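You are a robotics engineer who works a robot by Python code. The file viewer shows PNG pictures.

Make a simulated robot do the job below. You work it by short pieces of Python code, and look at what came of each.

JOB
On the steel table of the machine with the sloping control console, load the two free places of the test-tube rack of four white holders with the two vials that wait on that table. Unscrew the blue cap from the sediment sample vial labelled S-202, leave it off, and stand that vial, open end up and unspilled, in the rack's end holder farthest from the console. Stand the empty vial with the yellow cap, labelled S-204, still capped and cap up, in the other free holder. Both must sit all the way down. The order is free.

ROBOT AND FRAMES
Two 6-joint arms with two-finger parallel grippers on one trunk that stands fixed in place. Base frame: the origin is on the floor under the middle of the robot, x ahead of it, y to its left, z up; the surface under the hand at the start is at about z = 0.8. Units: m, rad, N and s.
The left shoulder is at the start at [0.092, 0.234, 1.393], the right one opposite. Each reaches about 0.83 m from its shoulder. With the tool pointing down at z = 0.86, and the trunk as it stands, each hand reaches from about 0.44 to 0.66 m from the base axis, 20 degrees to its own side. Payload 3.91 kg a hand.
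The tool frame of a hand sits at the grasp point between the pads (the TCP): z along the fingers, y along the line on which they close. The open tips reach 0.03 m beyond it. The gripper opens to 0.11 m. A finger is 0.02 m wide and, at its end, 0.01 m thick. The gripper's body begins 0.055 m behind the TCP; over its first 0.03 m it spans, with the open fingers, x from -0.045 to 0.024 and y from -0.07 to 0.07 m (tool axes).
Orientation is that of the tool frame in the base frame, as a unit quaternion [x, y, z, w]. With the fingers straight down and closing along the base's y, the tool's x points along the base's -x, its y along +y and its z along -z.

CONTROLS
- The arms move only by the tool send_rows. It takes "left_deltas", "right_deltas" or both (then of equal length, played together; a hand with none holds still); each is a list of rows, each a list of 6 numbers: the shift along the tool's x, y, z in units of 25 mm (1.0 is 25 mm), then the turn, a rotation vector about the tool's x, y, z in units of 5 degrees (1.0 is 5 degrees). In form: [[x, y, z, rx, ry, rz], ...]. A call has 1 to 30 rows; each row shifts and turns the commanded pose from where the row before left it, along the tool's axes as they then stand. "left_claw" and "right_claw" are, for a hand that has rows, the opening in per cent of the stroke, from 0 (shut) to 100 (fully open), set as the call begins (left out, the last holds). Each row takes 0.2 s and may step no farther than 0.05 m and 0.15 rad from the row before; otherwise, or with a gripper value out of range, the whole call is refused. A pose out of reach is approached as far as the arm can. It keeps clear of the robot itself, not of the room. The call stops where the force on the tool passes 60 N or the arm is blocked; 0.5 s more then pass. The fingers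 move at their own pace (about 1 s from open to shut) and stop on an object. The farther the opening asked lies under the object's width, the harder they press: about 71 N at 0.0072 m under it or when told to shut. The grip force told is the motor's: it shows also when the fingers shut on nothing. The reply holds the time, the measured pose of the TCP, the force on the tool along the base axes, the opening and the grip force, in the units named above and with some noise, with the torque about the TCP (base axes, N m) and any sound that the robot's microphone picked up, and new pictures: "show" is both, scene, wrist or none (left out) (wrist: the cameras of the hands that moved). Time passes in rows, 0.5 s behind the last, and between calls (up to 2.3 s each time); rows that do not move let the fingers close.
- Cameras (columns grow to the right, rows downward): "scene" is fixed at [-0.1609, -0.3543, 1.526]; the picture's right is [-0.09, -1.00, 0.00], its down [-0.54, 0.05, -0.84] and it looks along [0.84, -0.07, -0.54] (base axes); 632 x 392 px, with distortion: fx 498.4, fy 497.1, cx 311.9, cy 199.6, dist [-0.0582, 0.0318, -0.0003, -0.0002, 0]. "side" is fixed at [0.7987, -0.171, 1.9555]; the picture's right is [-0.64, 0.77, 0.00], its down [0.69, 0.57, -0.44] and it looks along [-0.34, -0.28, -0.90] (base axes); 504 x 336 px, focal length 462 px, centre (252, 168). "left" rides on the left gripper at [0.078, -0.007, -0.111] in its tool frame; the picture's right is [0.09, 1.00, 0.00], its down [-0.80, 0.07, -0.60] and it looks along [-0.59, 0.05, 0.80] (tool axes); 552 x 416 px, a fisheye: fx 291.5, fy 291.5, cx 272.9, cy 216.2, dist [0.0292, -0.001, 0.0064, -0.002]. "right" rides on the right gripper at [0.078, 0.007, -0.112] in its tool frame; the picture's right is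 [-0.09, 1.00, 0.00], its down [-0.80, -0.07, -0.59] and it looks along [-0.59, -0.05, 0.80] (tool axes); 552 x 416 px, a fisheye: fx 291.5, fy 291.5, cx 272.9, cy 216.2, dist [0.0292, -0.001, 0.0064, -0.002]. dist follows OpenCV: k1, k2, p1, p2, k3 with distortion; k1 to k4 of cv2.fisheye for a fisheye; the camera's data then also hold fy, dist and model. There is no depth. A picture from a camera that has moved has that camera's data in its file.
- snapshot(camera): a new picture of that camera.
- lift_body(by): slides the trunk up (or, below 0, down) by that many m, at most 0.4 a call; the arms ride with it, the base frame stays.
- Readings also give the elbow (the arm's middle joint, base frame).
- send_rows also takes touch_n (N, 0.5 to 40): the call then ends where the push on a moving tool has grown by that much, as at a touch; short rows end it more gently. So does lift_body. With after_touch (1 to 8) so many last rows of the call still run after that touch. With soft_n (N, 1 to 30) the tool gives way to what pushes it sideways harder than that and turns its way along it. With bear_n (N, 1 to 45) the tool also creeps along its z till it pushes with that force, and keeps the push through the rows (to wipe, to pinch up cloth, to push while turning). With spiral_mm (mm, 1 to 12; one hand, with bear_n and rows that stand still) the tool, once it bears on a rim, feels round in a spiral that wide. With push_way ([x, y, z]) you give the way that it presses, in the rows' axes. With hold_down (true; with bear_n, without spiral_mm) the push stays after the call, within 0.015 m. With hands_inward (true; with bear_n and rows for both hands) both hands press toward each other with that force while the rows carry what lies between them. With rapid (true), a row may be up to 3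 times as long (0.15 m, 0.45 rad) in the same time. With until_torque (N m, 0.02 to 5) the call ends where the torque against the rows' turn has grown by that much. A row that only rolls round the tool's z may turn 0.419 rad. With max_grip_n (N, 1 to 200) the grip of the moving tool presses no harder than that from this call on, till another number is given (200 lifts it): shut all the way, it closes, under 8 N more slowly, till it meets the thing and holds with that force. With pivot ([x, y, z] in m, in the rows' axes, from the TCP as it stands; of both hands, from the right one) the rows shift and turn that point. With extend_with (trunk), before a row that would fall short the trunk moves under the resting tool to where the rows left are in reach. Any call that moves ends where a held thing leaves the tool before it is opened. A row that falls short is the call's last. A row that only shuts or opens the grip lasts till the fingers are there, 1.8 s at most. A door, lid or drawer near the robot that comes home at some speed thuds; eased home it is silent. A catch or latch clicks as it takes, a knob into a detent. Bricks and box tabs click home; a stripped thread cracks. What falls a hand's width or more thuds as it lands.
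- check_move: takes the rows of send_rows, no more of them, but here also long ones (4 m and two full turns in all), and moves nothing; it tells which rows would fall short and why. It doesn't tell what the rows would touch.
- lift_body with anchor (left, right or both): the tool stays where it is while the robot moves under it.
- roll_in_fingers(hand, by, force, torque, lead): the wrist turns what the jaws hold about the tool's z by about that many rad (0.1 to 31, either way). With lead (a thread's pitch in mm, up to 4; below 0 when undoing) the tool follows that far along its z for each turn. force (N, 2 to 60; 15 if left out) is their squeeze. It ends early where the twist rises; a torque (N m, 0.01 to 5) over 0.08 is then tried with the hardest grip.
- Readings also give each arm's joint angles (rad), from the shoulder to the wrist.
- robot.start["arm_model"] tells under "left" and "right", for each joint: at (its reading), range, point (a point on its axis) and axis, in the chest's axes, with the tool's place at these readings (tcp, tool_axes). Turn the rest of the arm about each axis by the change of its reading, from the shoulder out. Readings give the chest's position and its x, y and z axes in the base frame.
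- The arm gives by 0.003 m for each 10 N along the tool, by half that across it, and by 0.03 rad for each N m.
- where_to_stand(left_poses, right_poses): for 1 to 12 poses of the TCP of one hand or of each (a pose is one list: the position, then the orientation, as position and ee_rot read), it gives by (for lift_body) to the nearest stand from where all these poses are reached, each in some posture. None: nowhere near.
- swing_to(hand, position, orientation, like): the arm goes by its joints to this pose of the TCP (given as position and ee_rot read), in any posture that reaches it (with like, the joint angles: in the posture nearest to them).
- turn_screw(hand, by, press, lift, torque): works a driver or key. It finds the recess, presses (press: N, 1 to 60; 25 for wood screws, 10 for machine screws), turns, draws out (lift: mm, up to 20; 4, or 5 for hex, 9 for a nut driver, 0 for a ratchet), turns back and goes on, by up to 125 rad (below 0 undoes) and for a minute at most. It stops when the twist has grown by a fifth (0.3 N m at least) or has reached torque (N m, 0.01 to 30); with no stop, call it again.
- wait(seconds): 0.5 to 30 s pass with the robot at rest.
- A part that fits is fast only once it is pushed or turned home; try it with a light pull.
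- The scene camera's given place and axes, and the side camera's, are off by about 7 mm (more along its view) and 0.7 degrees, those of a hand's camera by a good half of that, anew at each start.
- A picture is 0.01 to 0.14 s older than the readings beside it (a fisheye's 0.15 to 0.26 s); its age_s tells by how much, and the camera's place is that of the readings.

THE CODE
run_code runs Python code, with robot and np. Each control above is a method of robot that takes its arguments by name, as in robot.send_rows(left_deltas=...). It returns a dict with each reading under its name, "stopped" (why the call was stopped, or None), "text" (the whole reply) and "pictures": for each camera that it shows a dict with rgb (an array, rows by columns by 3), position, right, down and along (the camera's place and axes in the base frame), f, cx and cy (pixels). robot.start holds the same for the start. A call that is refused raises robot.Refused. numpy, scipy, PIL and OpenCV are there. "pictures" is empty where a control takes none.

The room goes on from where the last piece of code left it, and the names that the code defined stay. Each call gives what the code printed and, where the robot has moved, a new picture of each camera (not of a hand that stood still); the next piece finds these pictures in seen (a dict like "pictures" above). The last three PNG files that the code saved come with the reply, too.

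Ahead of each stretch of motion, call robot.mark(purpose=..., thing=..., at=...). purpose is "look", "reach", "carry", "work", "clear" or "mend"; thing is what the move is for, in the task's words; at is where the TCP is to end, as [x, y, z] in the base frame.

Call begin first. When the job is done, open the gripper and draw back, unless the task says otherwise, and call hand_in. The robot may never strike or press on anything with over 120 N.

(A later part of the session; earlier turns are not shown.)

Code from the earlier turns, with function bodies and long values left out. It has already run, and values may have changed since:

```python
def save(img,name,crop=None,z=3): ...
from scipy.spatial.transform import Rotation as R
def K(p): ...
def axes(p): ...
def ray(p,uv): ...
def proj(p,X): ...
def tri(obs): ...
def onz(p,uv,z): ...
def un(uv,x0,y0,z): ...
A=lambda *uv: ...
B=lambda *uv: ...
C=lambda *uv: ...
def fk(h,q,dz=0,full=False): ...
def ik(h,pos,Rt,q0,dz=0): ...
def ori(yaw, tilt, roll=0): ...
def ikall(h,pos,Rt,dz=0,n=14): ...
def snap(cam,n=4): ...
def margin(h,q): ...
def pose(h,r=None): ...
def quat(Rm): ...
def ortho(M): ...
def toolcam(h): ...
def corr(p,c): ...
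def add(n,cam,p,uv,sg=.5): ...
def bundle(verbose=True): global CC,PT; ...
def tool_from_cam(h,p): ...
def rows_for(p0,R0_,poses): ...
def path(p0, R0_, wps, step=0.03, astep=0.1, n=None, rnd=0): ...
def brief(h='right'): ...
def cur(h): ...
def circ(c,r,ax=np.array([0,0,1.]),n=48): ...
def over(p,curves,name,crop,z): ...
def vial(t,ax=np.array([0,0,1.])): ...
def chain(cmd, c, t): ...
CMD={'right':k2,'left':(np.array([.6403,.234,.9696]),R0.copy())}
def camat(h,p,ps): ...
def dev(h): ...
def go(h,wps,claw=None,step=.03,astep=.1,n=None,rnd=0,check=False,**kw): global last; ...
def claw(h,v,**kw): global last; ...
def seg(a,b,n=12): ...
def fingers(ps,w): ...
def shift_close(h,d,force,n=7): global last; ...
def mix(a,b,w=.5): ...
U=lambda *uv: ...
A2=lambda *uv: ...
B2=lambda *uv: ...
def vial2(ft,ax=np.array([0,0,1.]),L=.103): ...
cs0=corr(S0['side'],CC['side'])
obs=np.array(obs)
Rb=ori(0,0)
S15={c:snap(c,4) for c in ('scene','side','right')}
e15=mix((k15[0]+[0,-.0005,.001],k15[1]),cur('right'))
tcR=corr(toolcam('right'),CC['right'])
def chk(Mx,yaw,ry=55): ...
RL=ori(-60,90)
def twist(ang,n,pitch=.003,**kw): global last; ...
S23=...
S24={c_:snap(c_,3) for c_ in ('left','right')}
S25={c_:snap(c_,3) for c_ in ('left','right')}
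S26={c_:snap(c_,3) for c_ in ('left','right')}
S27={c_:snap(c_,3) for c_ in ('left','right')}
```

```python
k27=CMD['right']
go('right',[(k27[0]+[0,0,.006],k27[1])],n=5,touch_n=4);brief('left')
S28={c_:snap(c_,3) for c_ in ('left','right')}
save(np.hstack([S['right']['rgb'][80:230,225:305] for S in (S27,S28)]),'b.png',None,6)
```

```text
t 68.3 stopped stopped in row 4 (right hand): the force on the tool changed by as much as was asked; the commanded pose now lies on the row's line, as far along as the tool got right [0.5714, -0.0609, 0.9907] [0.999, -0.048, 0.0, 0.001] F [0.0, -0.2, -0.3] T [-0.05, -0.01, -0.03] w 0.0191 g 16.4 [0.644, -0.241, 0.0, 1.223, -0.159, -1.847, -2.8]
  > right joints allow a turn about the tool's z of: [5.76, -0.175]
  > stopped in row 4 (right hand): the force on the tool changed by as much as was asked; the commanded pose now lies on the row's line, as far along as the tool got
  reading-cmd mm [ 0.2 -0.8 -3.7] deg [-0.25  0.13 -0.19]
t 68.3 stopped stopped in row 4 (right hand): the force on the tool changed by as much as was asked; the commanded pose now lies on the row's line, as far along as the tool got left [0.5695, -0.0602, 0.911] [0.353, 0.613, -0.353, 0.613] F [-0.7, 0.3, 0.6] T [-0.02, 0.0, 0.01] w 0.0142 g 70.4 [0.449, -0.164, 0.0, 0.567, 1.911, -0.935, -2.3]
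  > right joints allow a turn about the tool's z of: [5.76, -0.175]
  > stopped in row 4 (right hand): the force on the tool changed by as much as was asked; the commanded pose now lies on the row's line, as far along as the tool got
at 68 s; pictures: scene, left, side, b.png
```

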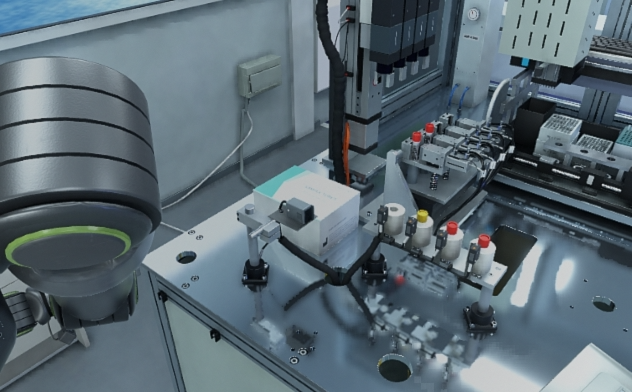

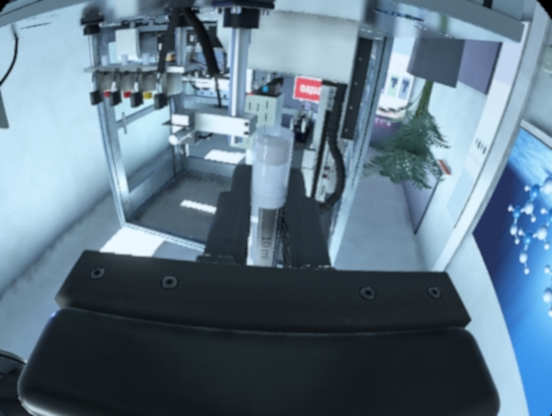

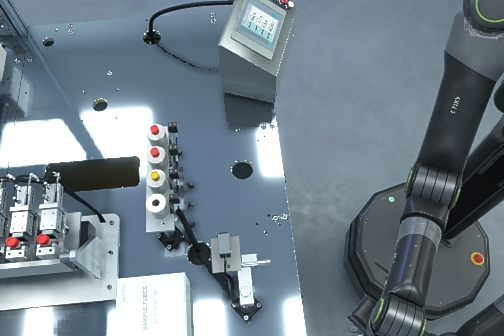

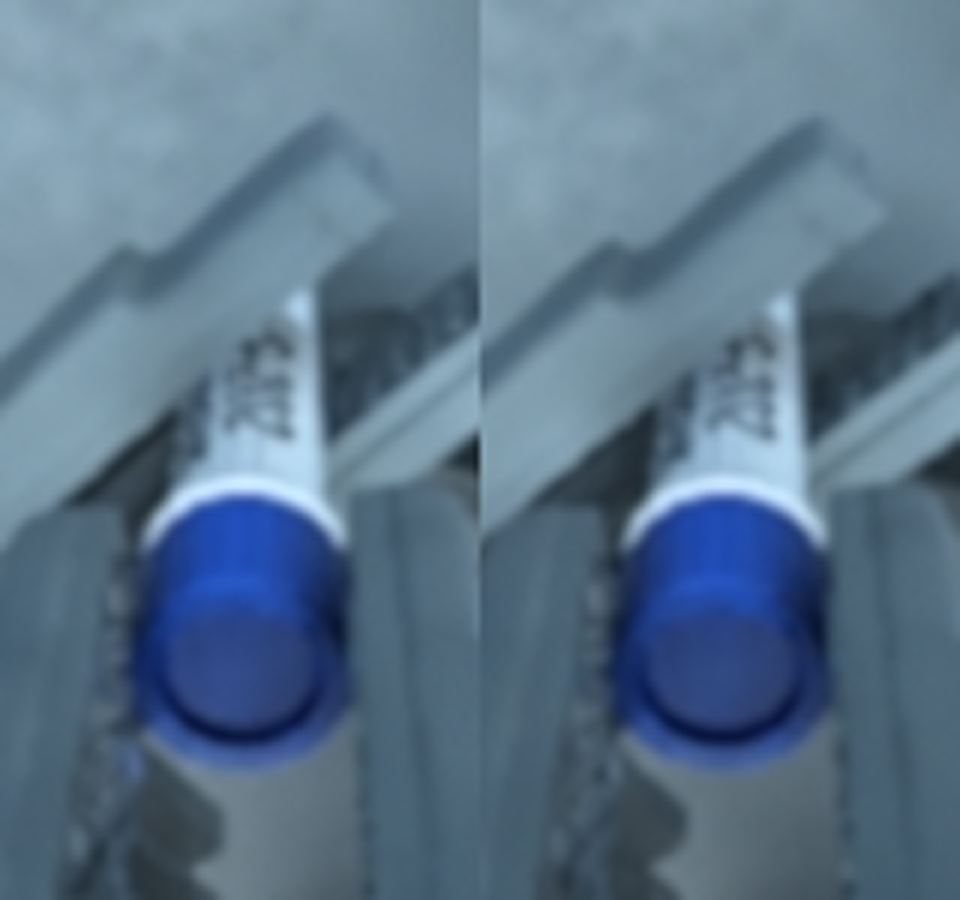

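```python
CMD['right']=(k27[0]+[0,0,.0002],k27[1])
p0,r0=CMD['right'];ang=5.35
rows=[[0]*6]*3+[[0,0,0,0,0,np.degrees(ang/13)/5]]*13
last=robot.send_rows(right_deltas=rows,right_claw=26);brief()
CMD['right']=(p0,r0@R.from_rotvec([0,0,ang]).as_matrix());dev('right')
claw('right',0,max_grip_n=16)
S29={c_:snap(c_,3) for c_ in ('left','right')}
if last['right_grip_force']>8:
    twist(-2.9,9,pitch=.004,until_torque=.4)
S30={c_:snap(c_,3) for c_ in ('left','right')}
save(np.hstack([S['left']['rgb'][110:280,230:310] for S in (S29,S30)]),'a.png',None,6)
save(np.hstack([S['right']['rgb'][80:230,225:305] for S in (S29,S26,S30)]),'b.png',None,6)
```

```text
t 72.4 stopped None right [0.5719, -0.0587, 0.9927] [0.914, 0.405, 0.0, 0.002] F [0.3, -0.2, 0.1] T [-0.03, 0.01, 0.01] w 0.029 g 0.1 [0.646, -0.243, 0.0, 1.223, -0.161, -1.845, 2.555]
  > right joints allow a turn about the tool's z of: [0.349, -5.411]
  reading-cmd mm [2.4 0.4 2.9] deg [-0.28  0.02 -0.33]
t 73.8 stopped None right [0.5716, -0.0588, 0.9929] [0.913, 0.407, -0.002, 0.002] F [-0.3, -0.4, -0.1] T [-0.03, -0.02, 0.04] w 0.0192 g 14.8 [0.648, -0.243, 0.0, 1.22, -0.159, -1.848, 2.55]
  > right joints allow a turn about the tool's z of: [0.349, -5.411]
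  reading-cmd mm [ 2.4 -0.3  3.6] deg [-0.42  0.23 -0.04]
t 76.1 stopped None right [0.5709, -0.0608, 0.9927] [-0.293, 0.956, -0.002, -0.002] F [-2.9, -0.5, 0.5] T [-0.05, 0.05, 0.01] w 0.0192 g 14.4 [0.644, -0.241, 0.0, 1.23, -0.159, -1.857, -0.351]
  > right joints allow a turn about the tool's z of: [3.316, -2.618]
t 76.1 stopped None left [0.5713, -0.0606, 0.9105] [0.351, 0.614, -0.353, 0.612] F [2.0, -0.5, 0.2] T [0.0, 0.13, 0.0] w 0.0142 g 71.5 [0.45, -0.164, 0.0, 0.565, 1.909, -0.932, -2.295]
  > right joints allow a turn about the tool's z of: [3.316, -2.618]
  reading-cmd mm [ 0.4 -1.   2.4] deg [-0.17  0.11 -0.17]
at 76 s; pictures: scene, right, left, side, a.png, b.png
```

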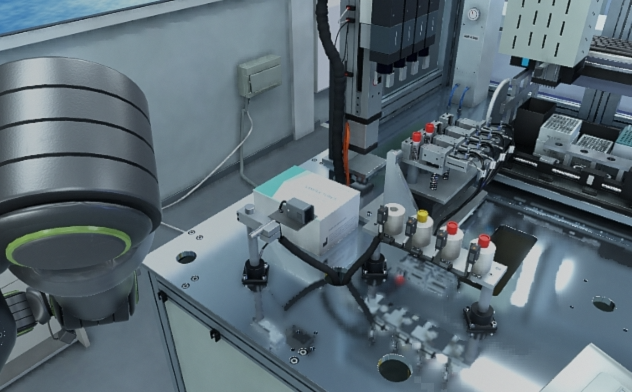

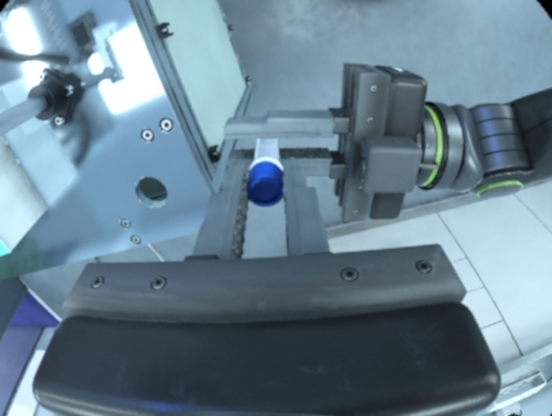

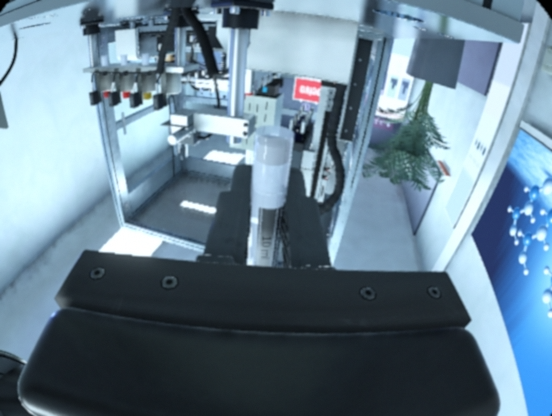

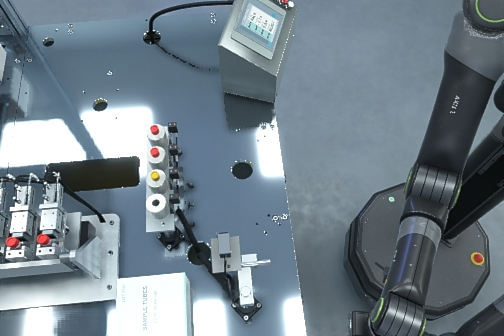

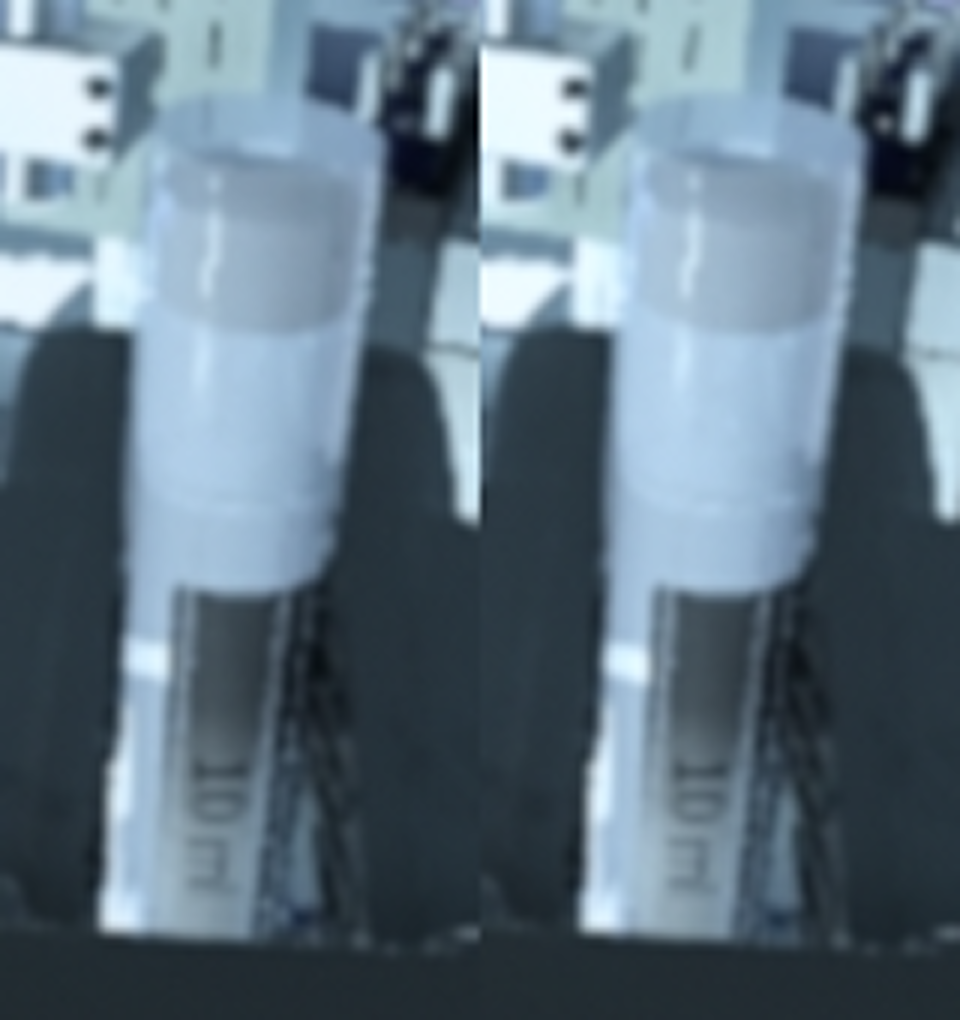

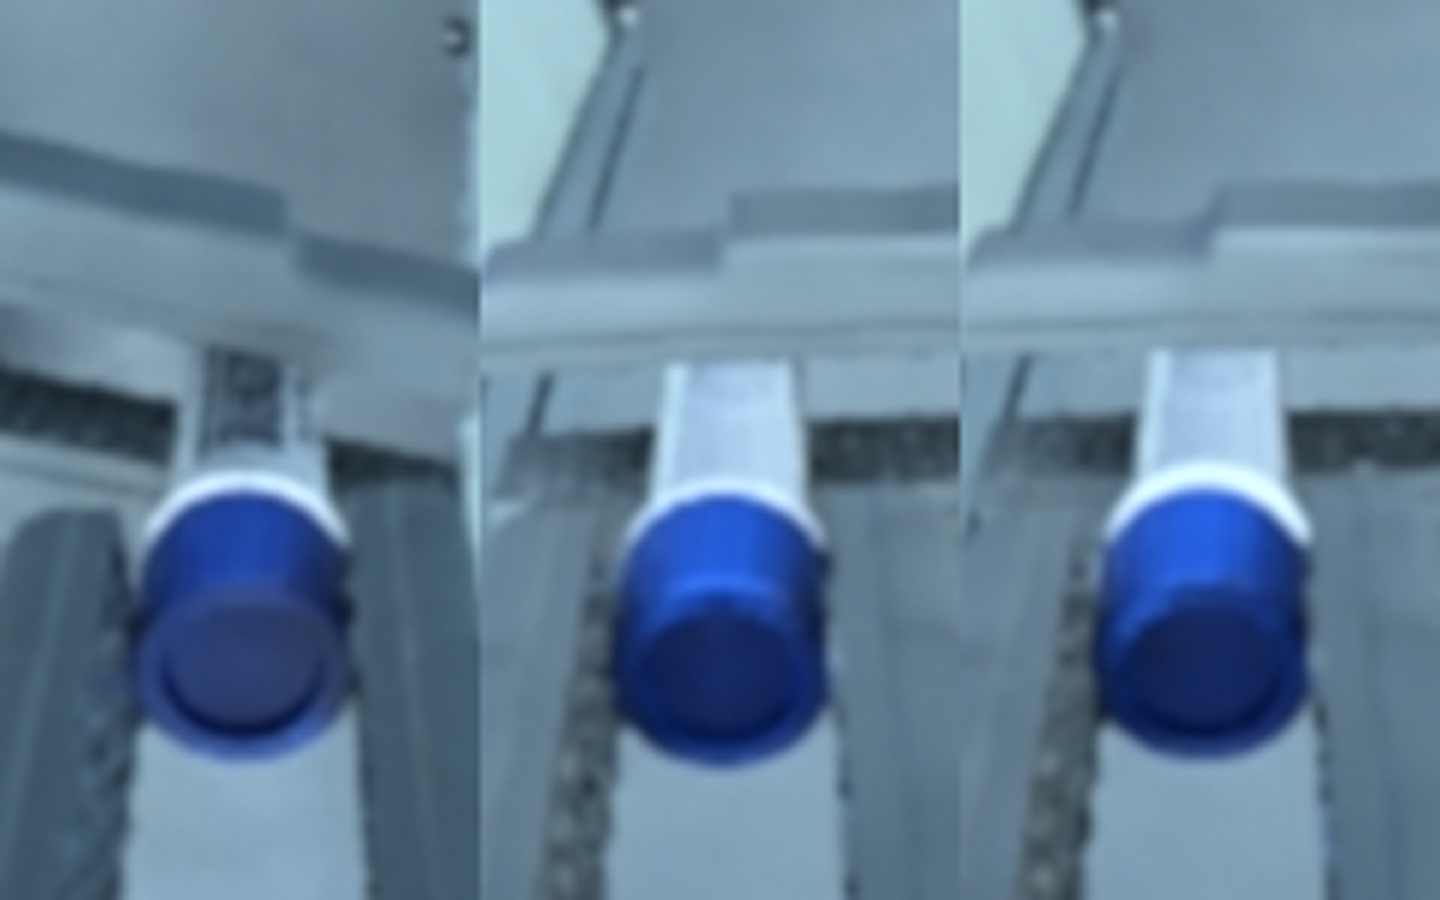

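```python
k30=CMD['right']
go('right',[(k30[0]+[-.0004,0,.008],k30[1])],n=5,touch_n=4);brief('left')
S31={c_:snap(c_,3) for c_ in ('left','right')}
save(np.hstack([S['right']['rgb'][80:230,225:305] for S in (S30,S31)]),'b.png',None,6)
```

```text
t 77.3 stopped None right [0.5696, -0.0599, 1.0017] [-0.293, 0.956, -0.002, -0.002] F [-0.8, -0.4, 0.2] T [-0.06, 0.02, 0.01] w 0.0192 g 14.6 [0.649, -0.243, 0.0, 1.251, -0.161, -1.883, -0.351]
  > right joints allow a turn about the tool's z of: [3.316, -2.618]
  reading-cmd mm [ 0.2 -1.7  2.1] deg [-0.28  0.13 -0.15]
t 77.3 stopped None left [0.5701, -0.0604, 0.9097] [0.353, 0.612, -0.355, 0.612] F [0.2, 0.8, 0.2] T [-0.04, 0.03, -0.02] w 0.0142 g 71.0 [0.449, -0.164, 0.0, 0.565, 1.911, -0.935, -2.299]
  > right joints allow a turn about the tool's z of: [3.316, -2.618]
at 77 s; pictures: scene, right, left, side, b.png
```

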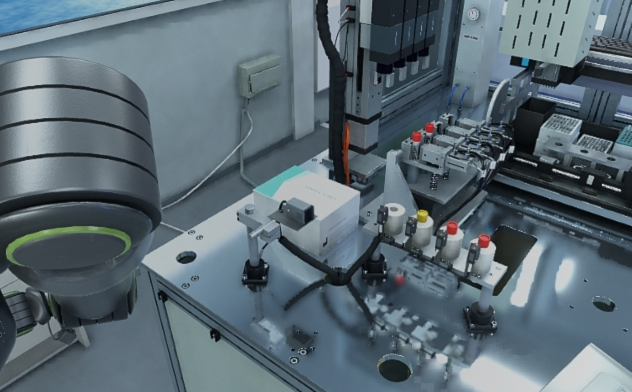

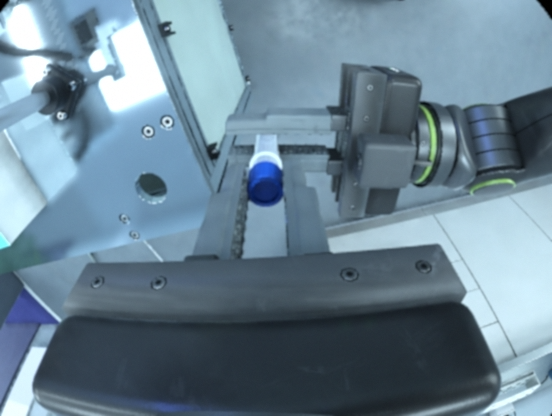

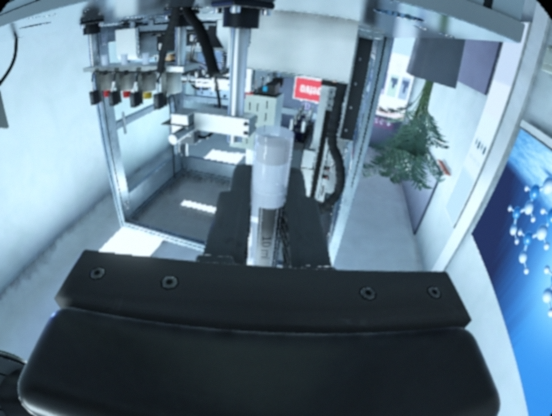

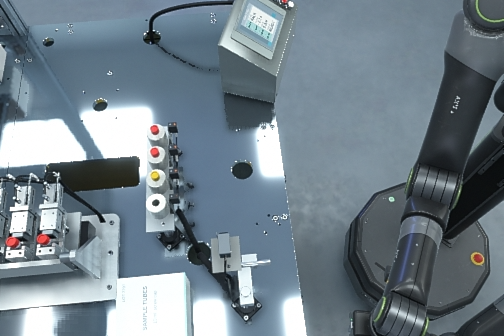

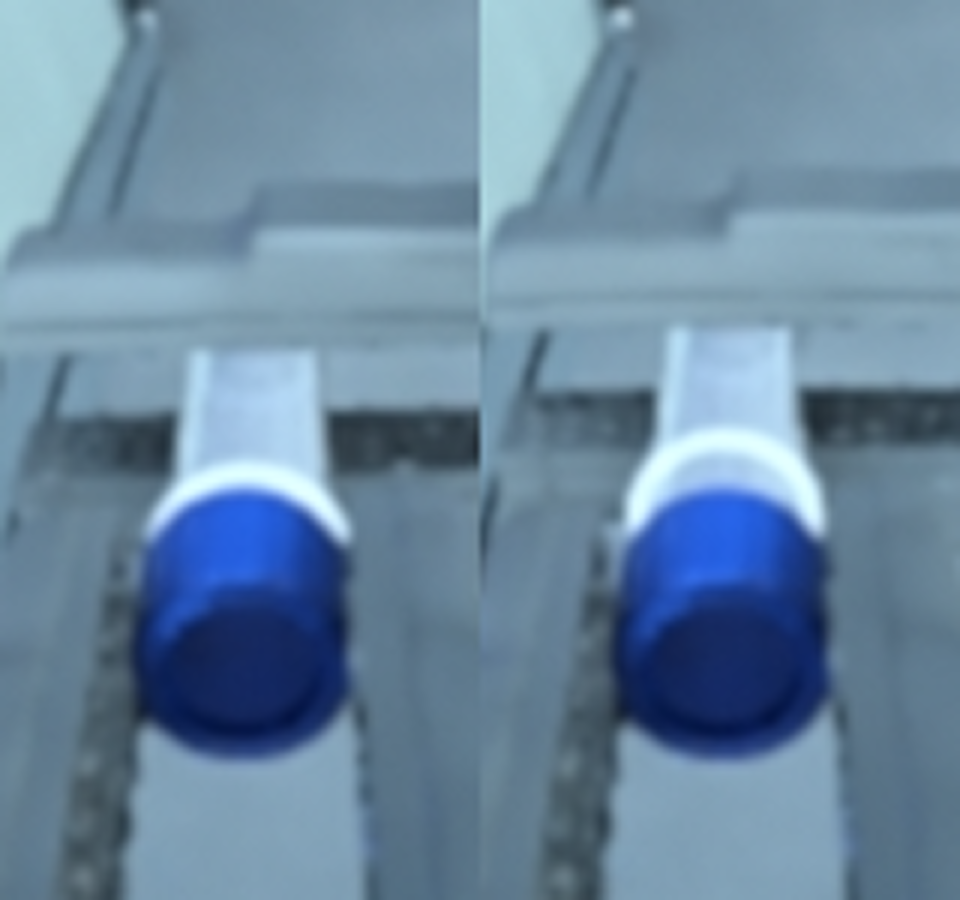

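```python
print('edge',[onz(cs0,B(*uv)[1],.797) for uv in ((880,440),(905,620),(965,1000))])
c=CMD['right'][0];r31=CMD['right'][1]
CP=np.array([.495,-.358,.797])
wps=[(c+[0,0,.019],r31),(c+[-.008,-.04,.019],ori(28,0)),(np.array([.52,-.19,.965]),ori(12,0)),(np.array([.49,-.3,.895]),Rb),(CP+[0,0,.045],Rb)]
PP=path(*CMD['right'],wps,.028,rnd=.008)
q=np.array(last['right_joint angles'])
for pp,rr in PP:
    q,e=ik('right',pp,rr,q);l=(obs-pp)@rr
    d=lambda x0,x1,y,z1:np.linalg.norm([np.maximum(0,np.maximum(x0-l[:,0],l[:,0]-x1)),np.maximum(0,np.abs(l[:,1])-y),np.maximum(0,l[:,2]-z1)],axis=0).min()
    print(pp,q.round(2),round(e,4),round(min(d(-.028,.028,.075,-.055),d(-.055,.05,.05,-.055),d(-.01,.01,.04,.03)),3))
print(robot.check_move(right_deltas=rows_for(*CMD['right'],PP+[(CP+[0,0,.025],Rb)]))['text'])
over(corr(camat('right',S15['right'],e15),CC['right']),[circ(CP,.01)],'a.png',(190,0,450,230),4)
```

```text
edge [array([ 0.3558, -0.4218,  0.797 ]), array([ 0.4289, -0.3484,  0.797 ]), array([ 0.5649, -0.2067,  0.797 ])]
[ 0.5696 -0.06    1.0091] [ 0.67 -0.23  0.    1.25 -0.14 -1.89 -0.35] 0.0 0.193
[ 0.5688 -0.0639  1.0179] [ 0.67 -0.23  0.    1.27 -0.14 -1.92 -0.35] 0.0 0.194
[ 0.5654 -0.0809  1.0189] [ 0.65 -0.2   0.    1.32 -0.12 -1.95 -0.32] 0.0 0.179
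[ 0.5598 -0.1035  1.0165] [ 0.61 -0.16  0.    1.38 -0.1  -1.97 -0.28] 0.0 0.16
[ 0.5497 -0.1257  1.0035] [ 0.56 -0.13  0.    1.42 -0.08 -1.96 -0.24] 0.0 0.136
[ 0.5392 -0.1484  0.9899] [ 0.51 -0.09  0.    1.46 -0.05 -1.95 -0.2 ] 0.0 0.115
[ 0.5294 -0.1696  0.9772] [ 0.46 -0.05  0.    1.49 -0.02 -1.94 -0.15] 0.0 0.094
[ 0.5209 -0.1886  0.9658] [ 0.42 -0.01  0.    1.51  0.01 -1.92 -0.1 ] 0.0 0.073
[ 0.5155 -0.2064  0.9546] [ 0.39  0.02  0.    1.51  0.04 -1.89 -0.08] 0.0 0.055
[ 0.5106 -0.2243  0.9432] [ 0.37  0.06  0.    1.51  0.08 -1.86 -0.05] 0.0 0.043
[ 0.5053 -0.2439  0.9307] [ 0.34  0.11  0.    1.5   0.12 -1.83 -0.03] 0.0 0.028
[ 0.4993 -0.2657  0.9168] [ 0.31  0.15  0.    1.48  0.16 -1.78 -0.  ] 0.0 0.022
[ 0.493  -0.2891  0.902 ] [ 0.29  0.2   0.    1.45  0.21 -1.73  0.03] 0.0 0.03
[ 0.4909 -0.3106  0.8853] [ 0.28  0.24  0.    1.39  0.24 -1.67  0.03] 0.0 0.033
[ 0.4924 -0.3283  0.8691] [ 0.28  0.27  0.    1.31  0.27 -1.6   0.  ] 0.0 0.031
[ 0.4936 -0.3419  0.8568] [ 0.29  0.29  0.    1.25  0.29 -1.55 -0.02] 0.0 0.03
[ 0.4944 -0.3512  0.8482] [ 0.3   0.31  0.    1.2   0.31 -1.51 -0.04] 0.0 0.029
[ 0.495 -0.358  0.842] [ 0.3   0.32  0.    1.17  0.32 -1.48 -0.05] 0.0 0.029
every row is in reach
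at 77 s; pictures: scene, side, a.png
```

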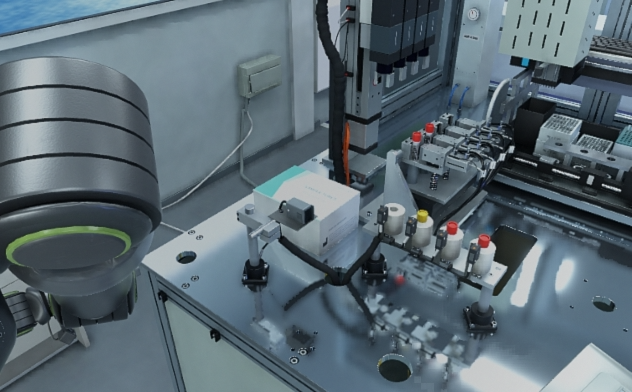

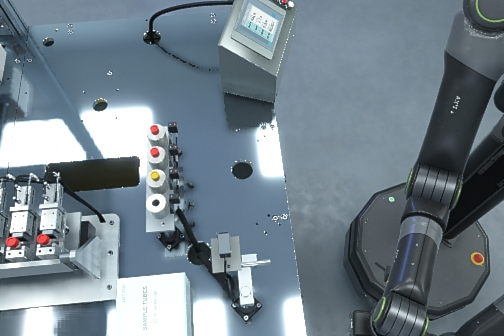

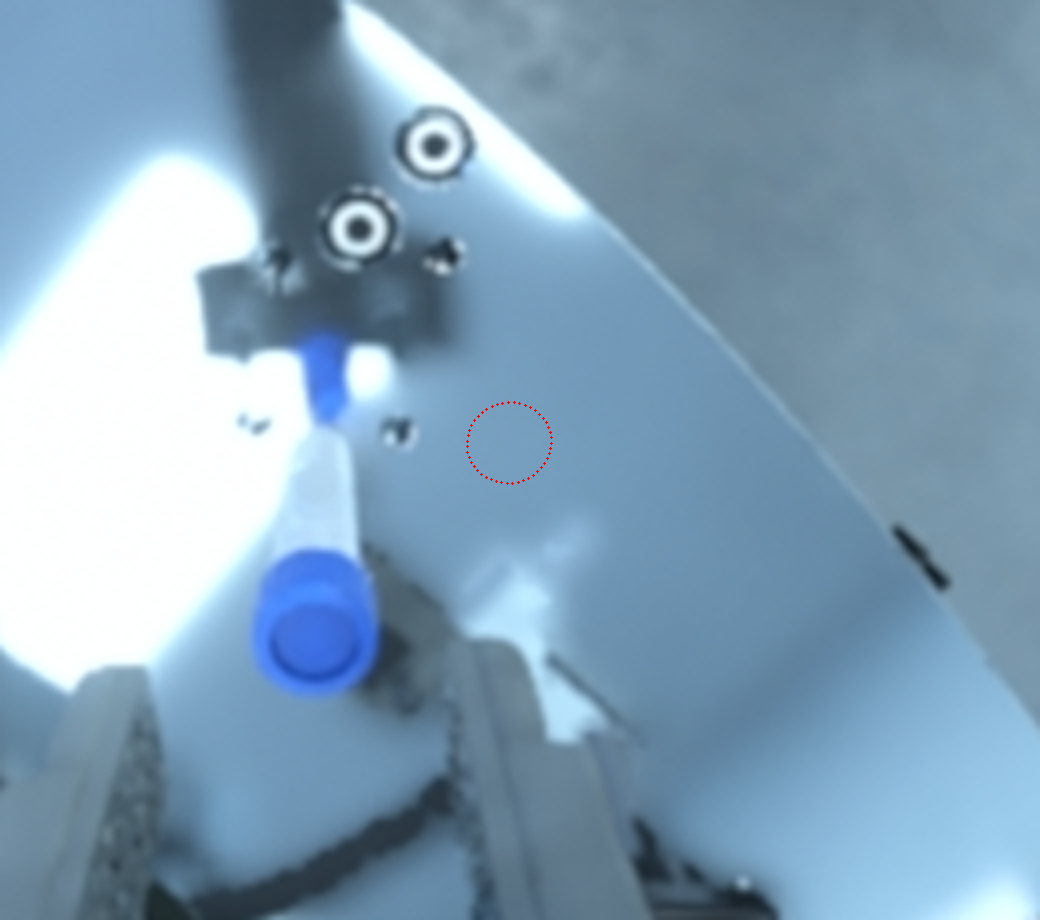

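```python
CP=np.array([.486,-.360,.797])
wps=[(c+[0,0,.02],r31),(c+[-.008,-.04,.019],ori(28,0)),(np.array([.51,-.19,.958]),ori(12,0)),(np.array([.478,-.29,.895]),Rb),(CP+[0,0,.042],Rb)]
ck=robot.check_move(right_deltas=rows_for(*CMD['right'],path(*CMD['right'],wps,.026,rnd=.006)))['text'];print(ck)
if ck=='every row is in reach':
    robot.mark(purpose='carry',thing='blue cap of vial S-202',at=(CP+[0,0,.032]).tolist())
    go('right',wps,step=.026,rnd=.006)
    S32={'right':snap('right',2)}
    if not last['stopped']:
        go('right',[(CP+[0,0,.022],Rb)],n=8,touch_n=2.5)
    S33={'right':snap('right',3)}
    save(np.hstack([S['right']['rgb'][100:230,205:325] for S in (S32,S33)]),'b.png',None,6)
```

```text
every row is in reach
t 81.8 stopped None right [0.4851, -0.3625, 0.8413] [0.003, 1.0, 0.0, -0.001] F [0.9, 0.1, -0.9] T [-0.02, 0.02, -0.01] w 0.0192 g 15.1 [0.262, 0.325, 0.0, 1.225, 0.323, -1.494, -0.04]
  > right joints allow a turn about the tool's z of: [2.967, -2.967]
  reading-cmd mm [-1.  -3.   3.1] deg [ 0.07 -0.09 -0.19]
t 83.2 stopped stopped in row 5 (right hand): the force on the tool changed by as much as was asked; the commanded pose now lies on the row's line, as far along as the tool got right [0.4855, -0.3627, 0.834] [0.003, 1.0, 0.0, -0.001] F [0.5, -0.3, 0.3] T [-0.01, -0.06, 0.04] w 0.0192 g 14.4 [0.267, 0.318, 0.0, 1.196, 0.314, -1.47, -0.045]
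  > right joints allow a turn about the tool's z of: [2.967, -2.967]
  > stopped in row 5 (right hand): the force on the tool changed by as much as was asked; the commanded pose now lies on the row's line, as far along as the tool got
  reading-cmd mm [ 0.3 -1.9 14.1] deg [ 0.07 -0.05 -0.29]
at 83 s; pictures: scene, right, left, side, b.png
```

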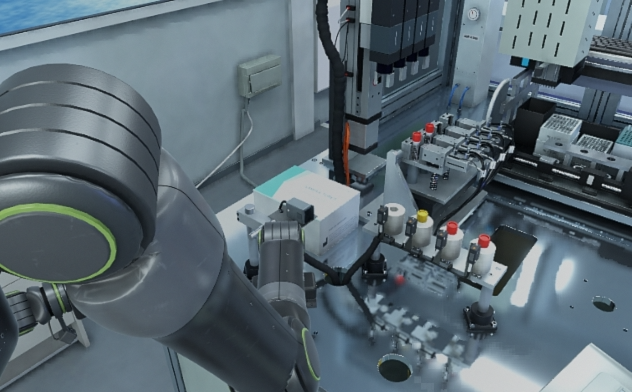

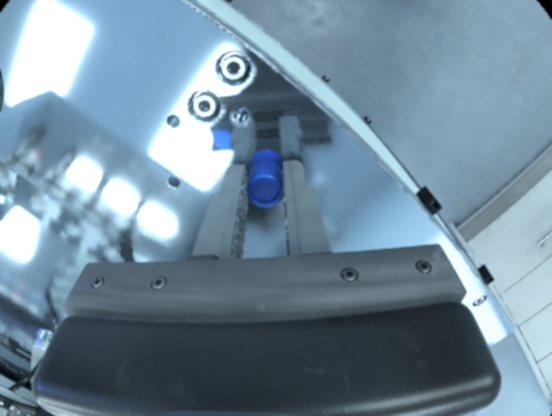

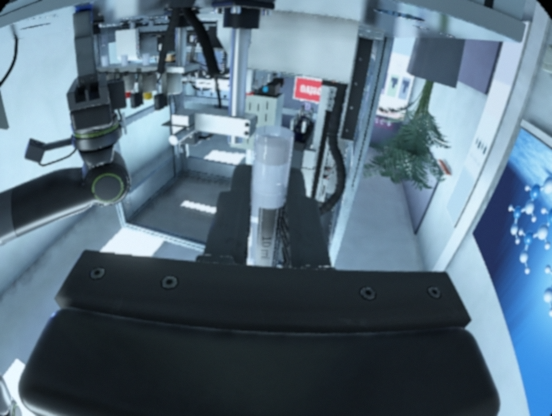

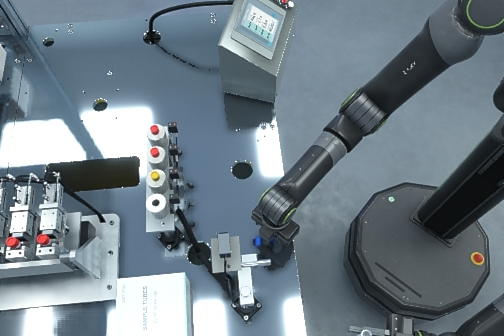

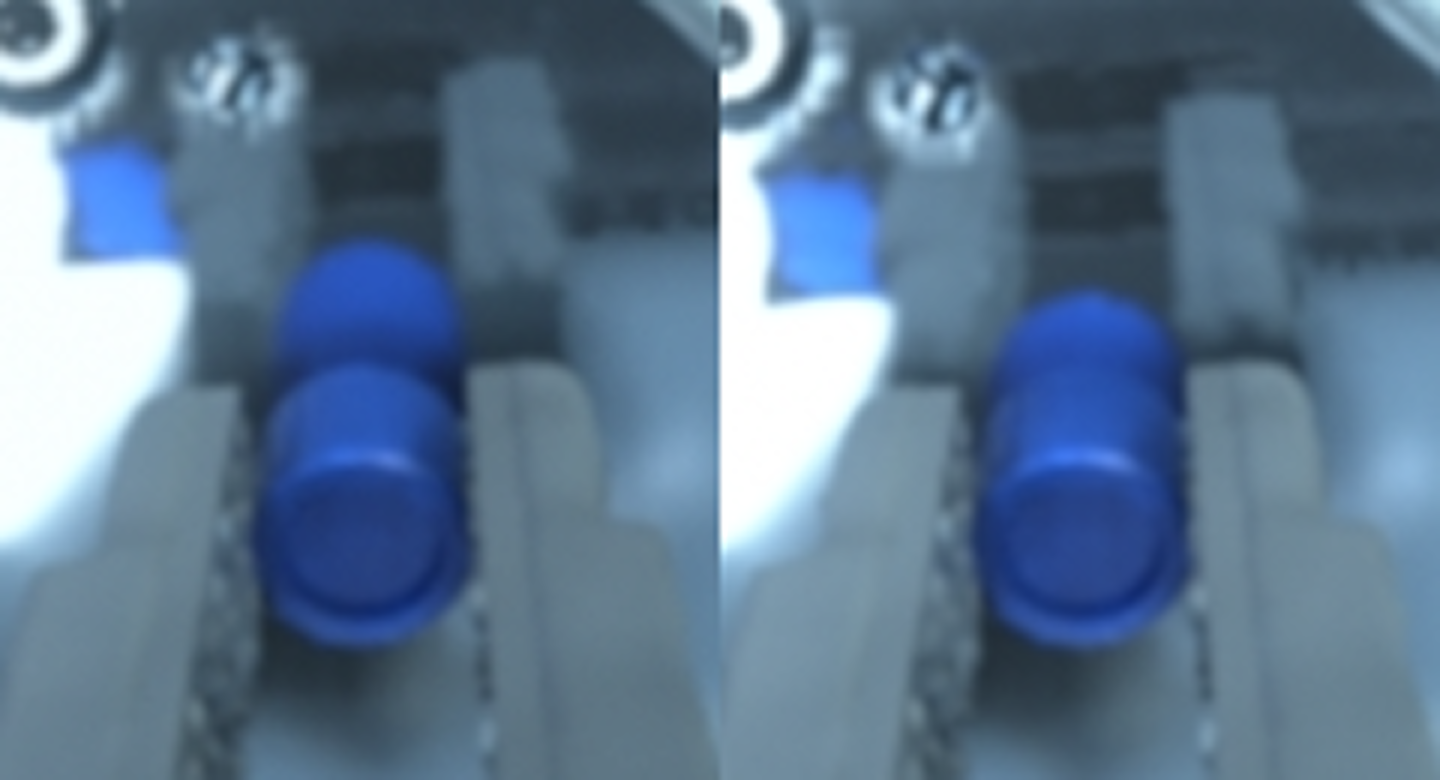

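```python
CMD['right']=(np.array([.4855,-.3625,.8333]),R.from_rotvec(np.radians([.05,-.05,-.2])).as_matrix()@Rb)
COL=np.array([.5712,-.060,.954]);Rg=ori(40,30);GC=np.array([.001,0,.018])
tgG=COL-Rg@GC
c=CMD['right'][0]
wps=[(c+[0,0,.035],Rb),(np.array([.478,-.29,.905]),ori(5,5)),(np.array([.50,-.19,.975]),ori(25,20)),(tgG-Rg[:,2]*.05,Rg)]
ck=robot.check_move(right_deltas=rows_for(*CMD['right'],path(*CMD['right'],wps,.03,rnd=.012)+[(tgG,Rg)]))['text'];print(ck)
if ck=='every row is in reach':
    robot.mark(purpose='clear',thing='blue cap of vial S-202',at=(c+[0,0,.035]).tolist())
    claw('right',33)
    robot.mark(purpose='reach',thing='open sediment sample vial S-202',at=tgG.tolist())
    go('right',wps,step=.03,rnd=.012)
    S34={c_:snap(c_,4) for c_ in ('left','right','side')};k34=CMD['right']
    e34=mix(k34,cur('right'))
    def vial3(col,ax=np.array([0,0,1.])): return [circ(col+ax*.001,.0099,ax),circ(col+ax*.015,.0078,ax),circ(col-ax*.04,.0078,ax),circ(col-ax*.0845,.0077,ax)]
    over(corr(camat('right',S34['right'],e34),CC['right']),vial3(COL)+fingers((np.array([.5701,-.0602,.91]),RL),.0142),'a.png',(190,20,360,220),6)
    save(S34['right']['rgb'],'b.png',(220,90,320,190),10)
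```

```text
right hand would fall short: row 17, 18 (row 17: the arm would meet the robot's body; short by 0.009 m and 0.017 rad; the last pose is in reach with the trunk moved by -0.1 m; with extend_with the robot looks for a place from which the rows are in reach)
at 83 s; pictures: scene, side
```

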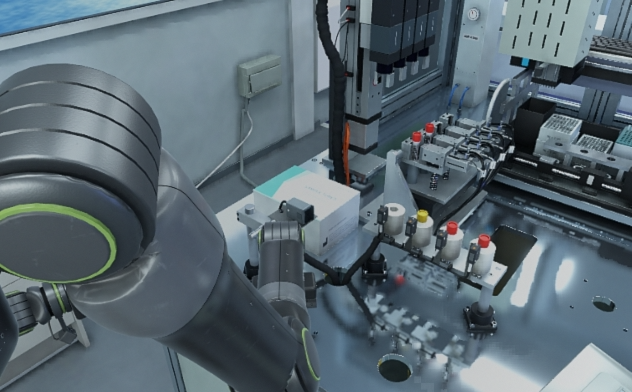

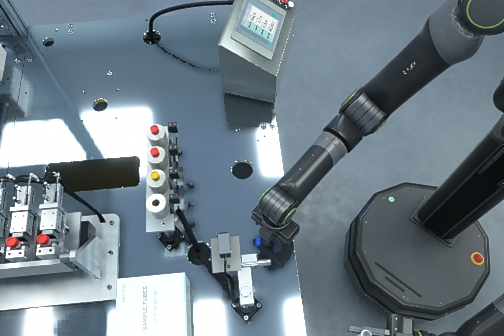

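```python
Rg=ori(60,30);tgG=COL-Rg@GC
wps=[(c+[0,0,.035],Rb),(np.array([.478,-.29,.905]),ori(12,5)),(np.array([.505,-.19,.975]),ori(42,20)),(tgG-Rg[:,2]*.05,Rg)]
ck=robot.check_move(right_deltas=rows_for(*CMD['right'],path(*CMD['right'],wps,.03,rnd=.012)+[(tgG+[0,.004,-.003],Rg)]))['text'];print(ck)
def vial3(col,ax=np.array([0,0,1.])): return [circ(col+ax*.001,.0099,ax),circ(col+ax*.015,.0078,ax),circ(col-ax*.04,.0078,ax),circ(col-ax*.0845,.0077,ax)]
if ck=='every row is in reach':
    robot.mark(purpose='clear',thing='blue cap of vial S-202',at=(c+[0,0,.035]).tolist())
    claw('right',33)
    robot.mark(purpose='reach',thing='open sediment sample vial S-202',at=tgG.tolist())
    go('right',wps,step=.03,rnd=.012)
    S34={c_:snap(c_,4) for c_ in ('left','right','side')};k34=CMD['right']
    e34=mix(k34,cur('right'))
    over(corr(camat('right',S34['right'],e34),CC['right']),vial3(COL)+fingers((np.array([.5701,-.0602,.91]),RL),.0142),'a.png',(190,20,360,220),6)
    save(S34['right']['rgb'],'b.png',(220,90,320,190),10)
```

```text
every row is in reach
t 84.5 stopped None right [0.4863, -0.3605, 0.8349] [0.003, 1.0, 0.0, -0.001] F [-0.7, 0.3, 0.7] T [0.01, 0.01, 0.01] w 0.0364 g 0.0 [0.267, 0.314, 0.0, 1.197, 0.314, -1.473, -0.044]
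  > right joints allow a turn about the tool's z of: [2.967, -2.967]
  reading-cmd mm [0.7 1.6 1.3] deg [-0.05  0.21  0.05]
t 88.6 stopped None right [0.5546, -0.0852, 1.0145] [-0.484, 0.836, 0.128, 0.224] F [0.2, 0.3, -0.4] T [0.0, -0.01, -0.03] w 0.0364 g 0.1 [0.4, -0.093, 0.0, 1.632, 0.344, -1.679, -0.833]
  > right joints allow a turn about the tool's z of: [3.84, -2.094]
  reading-cmd mm [-0.8  4.6  1.3] deg [-0.17 -0.09  0.15]
at 89 s; pictures: scene, right, left, side, a.png, b.png
```

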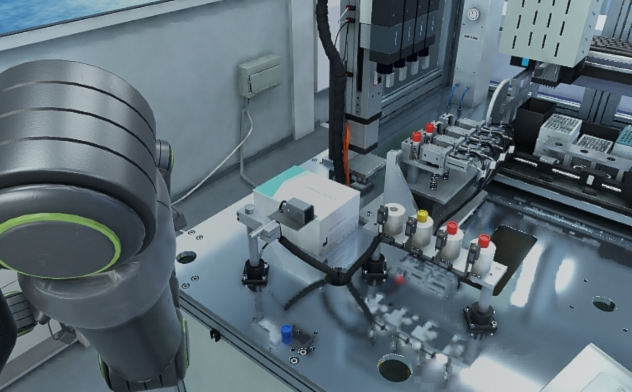

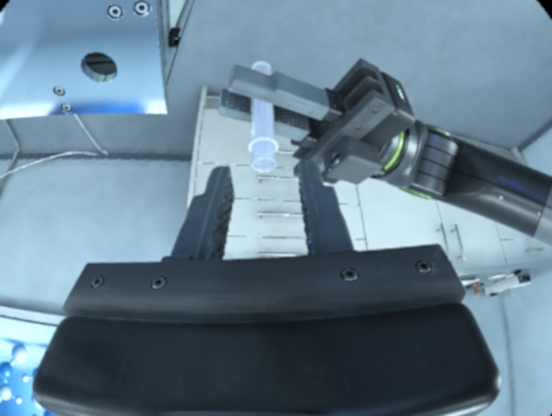

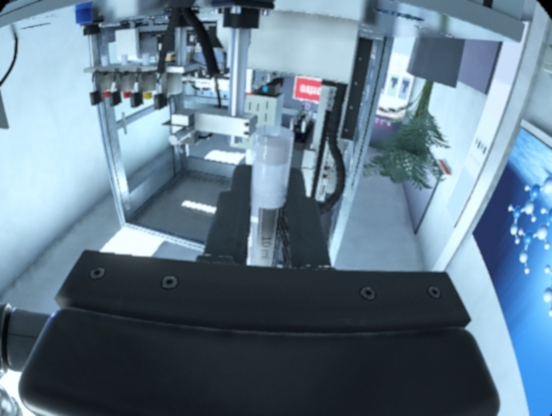

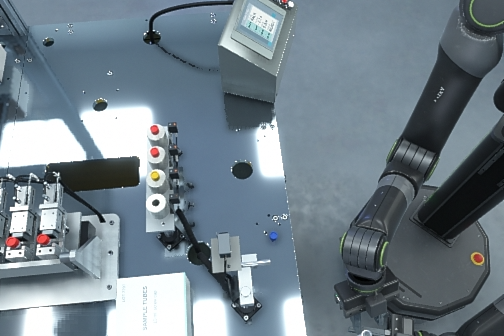

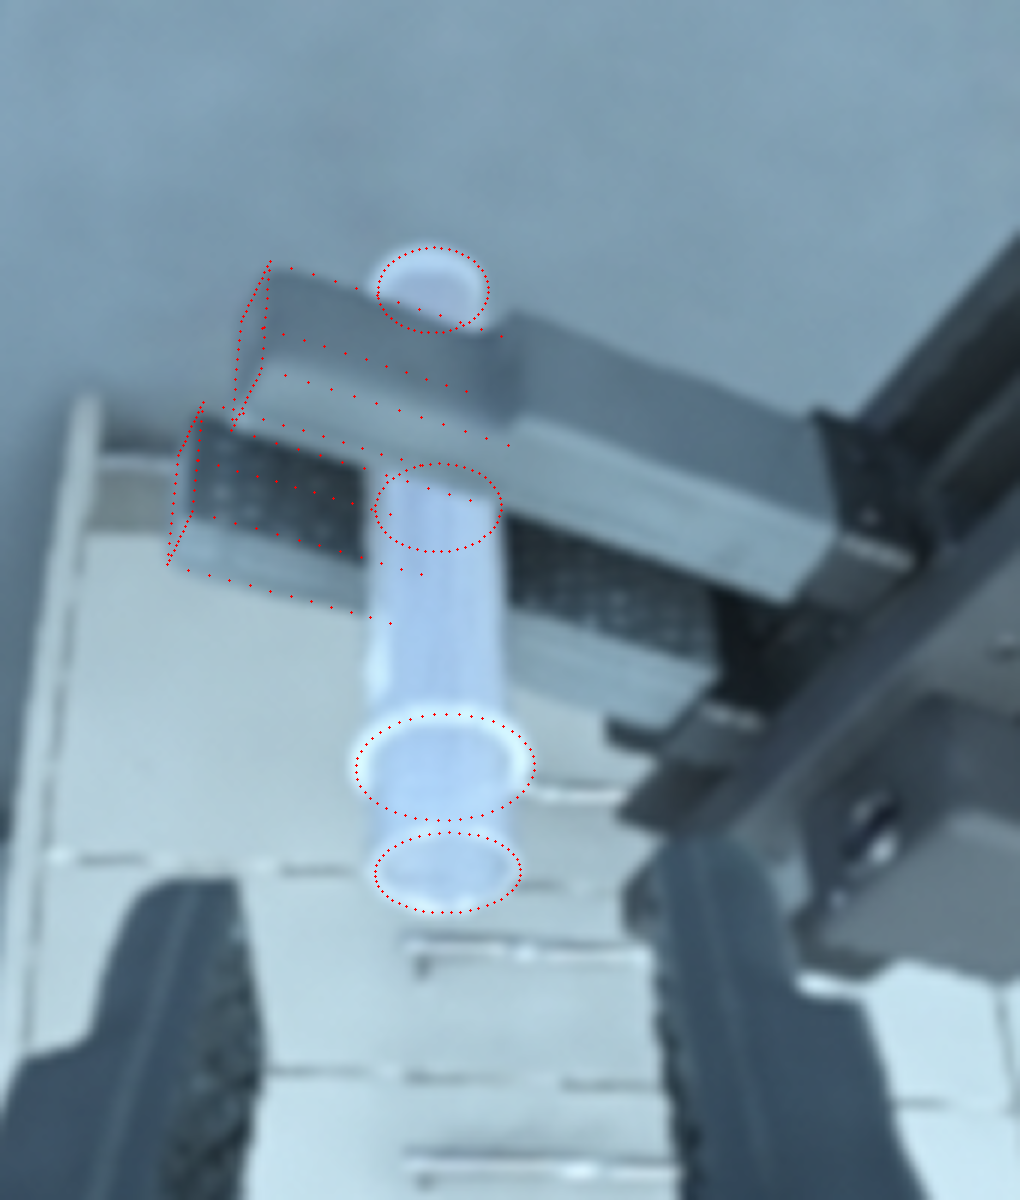

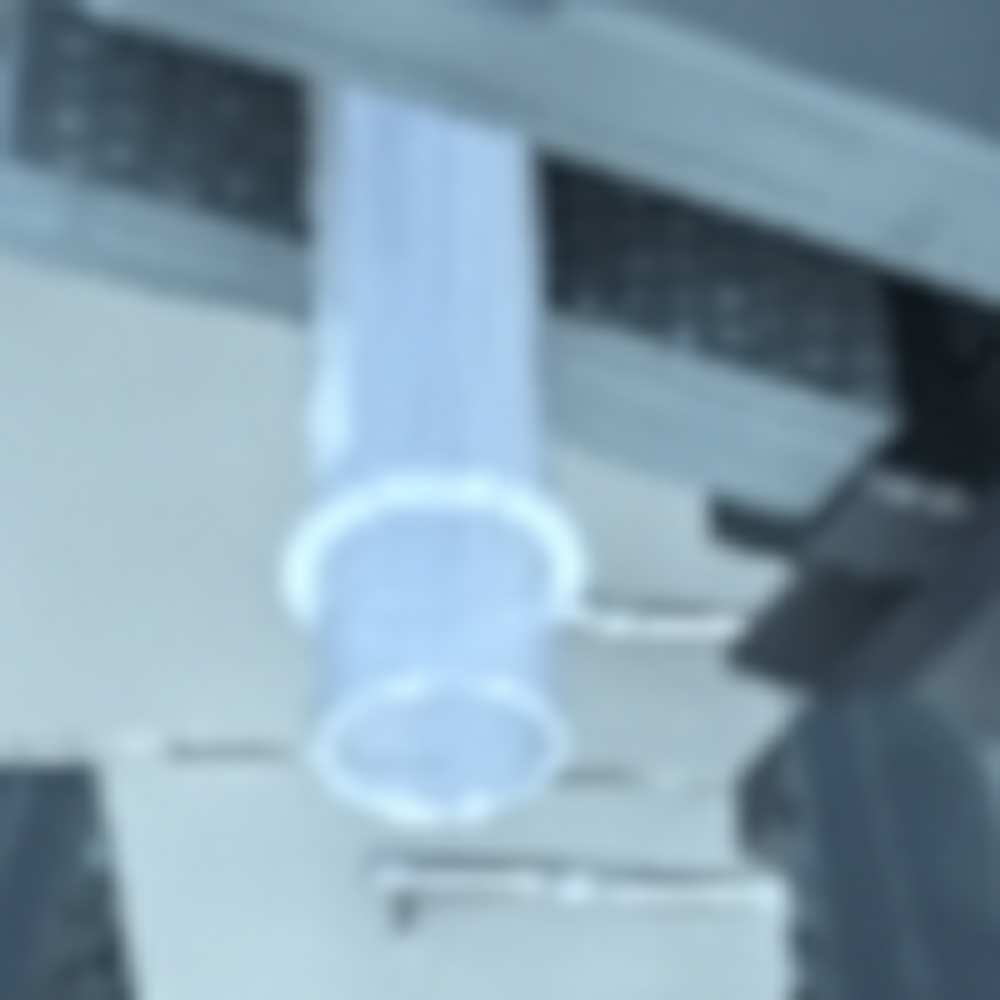

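```python
go('right',[(k34[0]+(tgG-e34[0])-Rg[:,1]*.0004,Rg)],step=.014)
S35={c_:snap(c_,4) for c_ in ('right',)};k35=CMD['right']
upT=Rg.T@np.array([0,0,1.])
t=dict(tcR);t['rgb']=S35['right']['rgb']
over(t,vial3(GC,upT),'a.png',(190,40,360,240),6)
print((COL-cur('right')[0])@Rg)
```

```text
t 90.6 stopped None right [0.5701, -0.0659, 0.9703] [-0.483, 0.837, 0.128, 0.223] F [-1.1, 0.3, -0.9] T [0.0, 0.02, 0.0] w 0.0364 g 0.1 [0.41, -0.124, 0.0, 1.456, 0.311, -1.522, -0.88]
  > right joints allow a turn about the tool's z of: [3.84, -2.094]
  reading-cmd mm [0.7 3.1 1.3] deg [-0.2  -0.01 -0.08]
[0.0025 0.001  0.018 ]
at 91 s; pictures: scene, right, left, side, a.png
```

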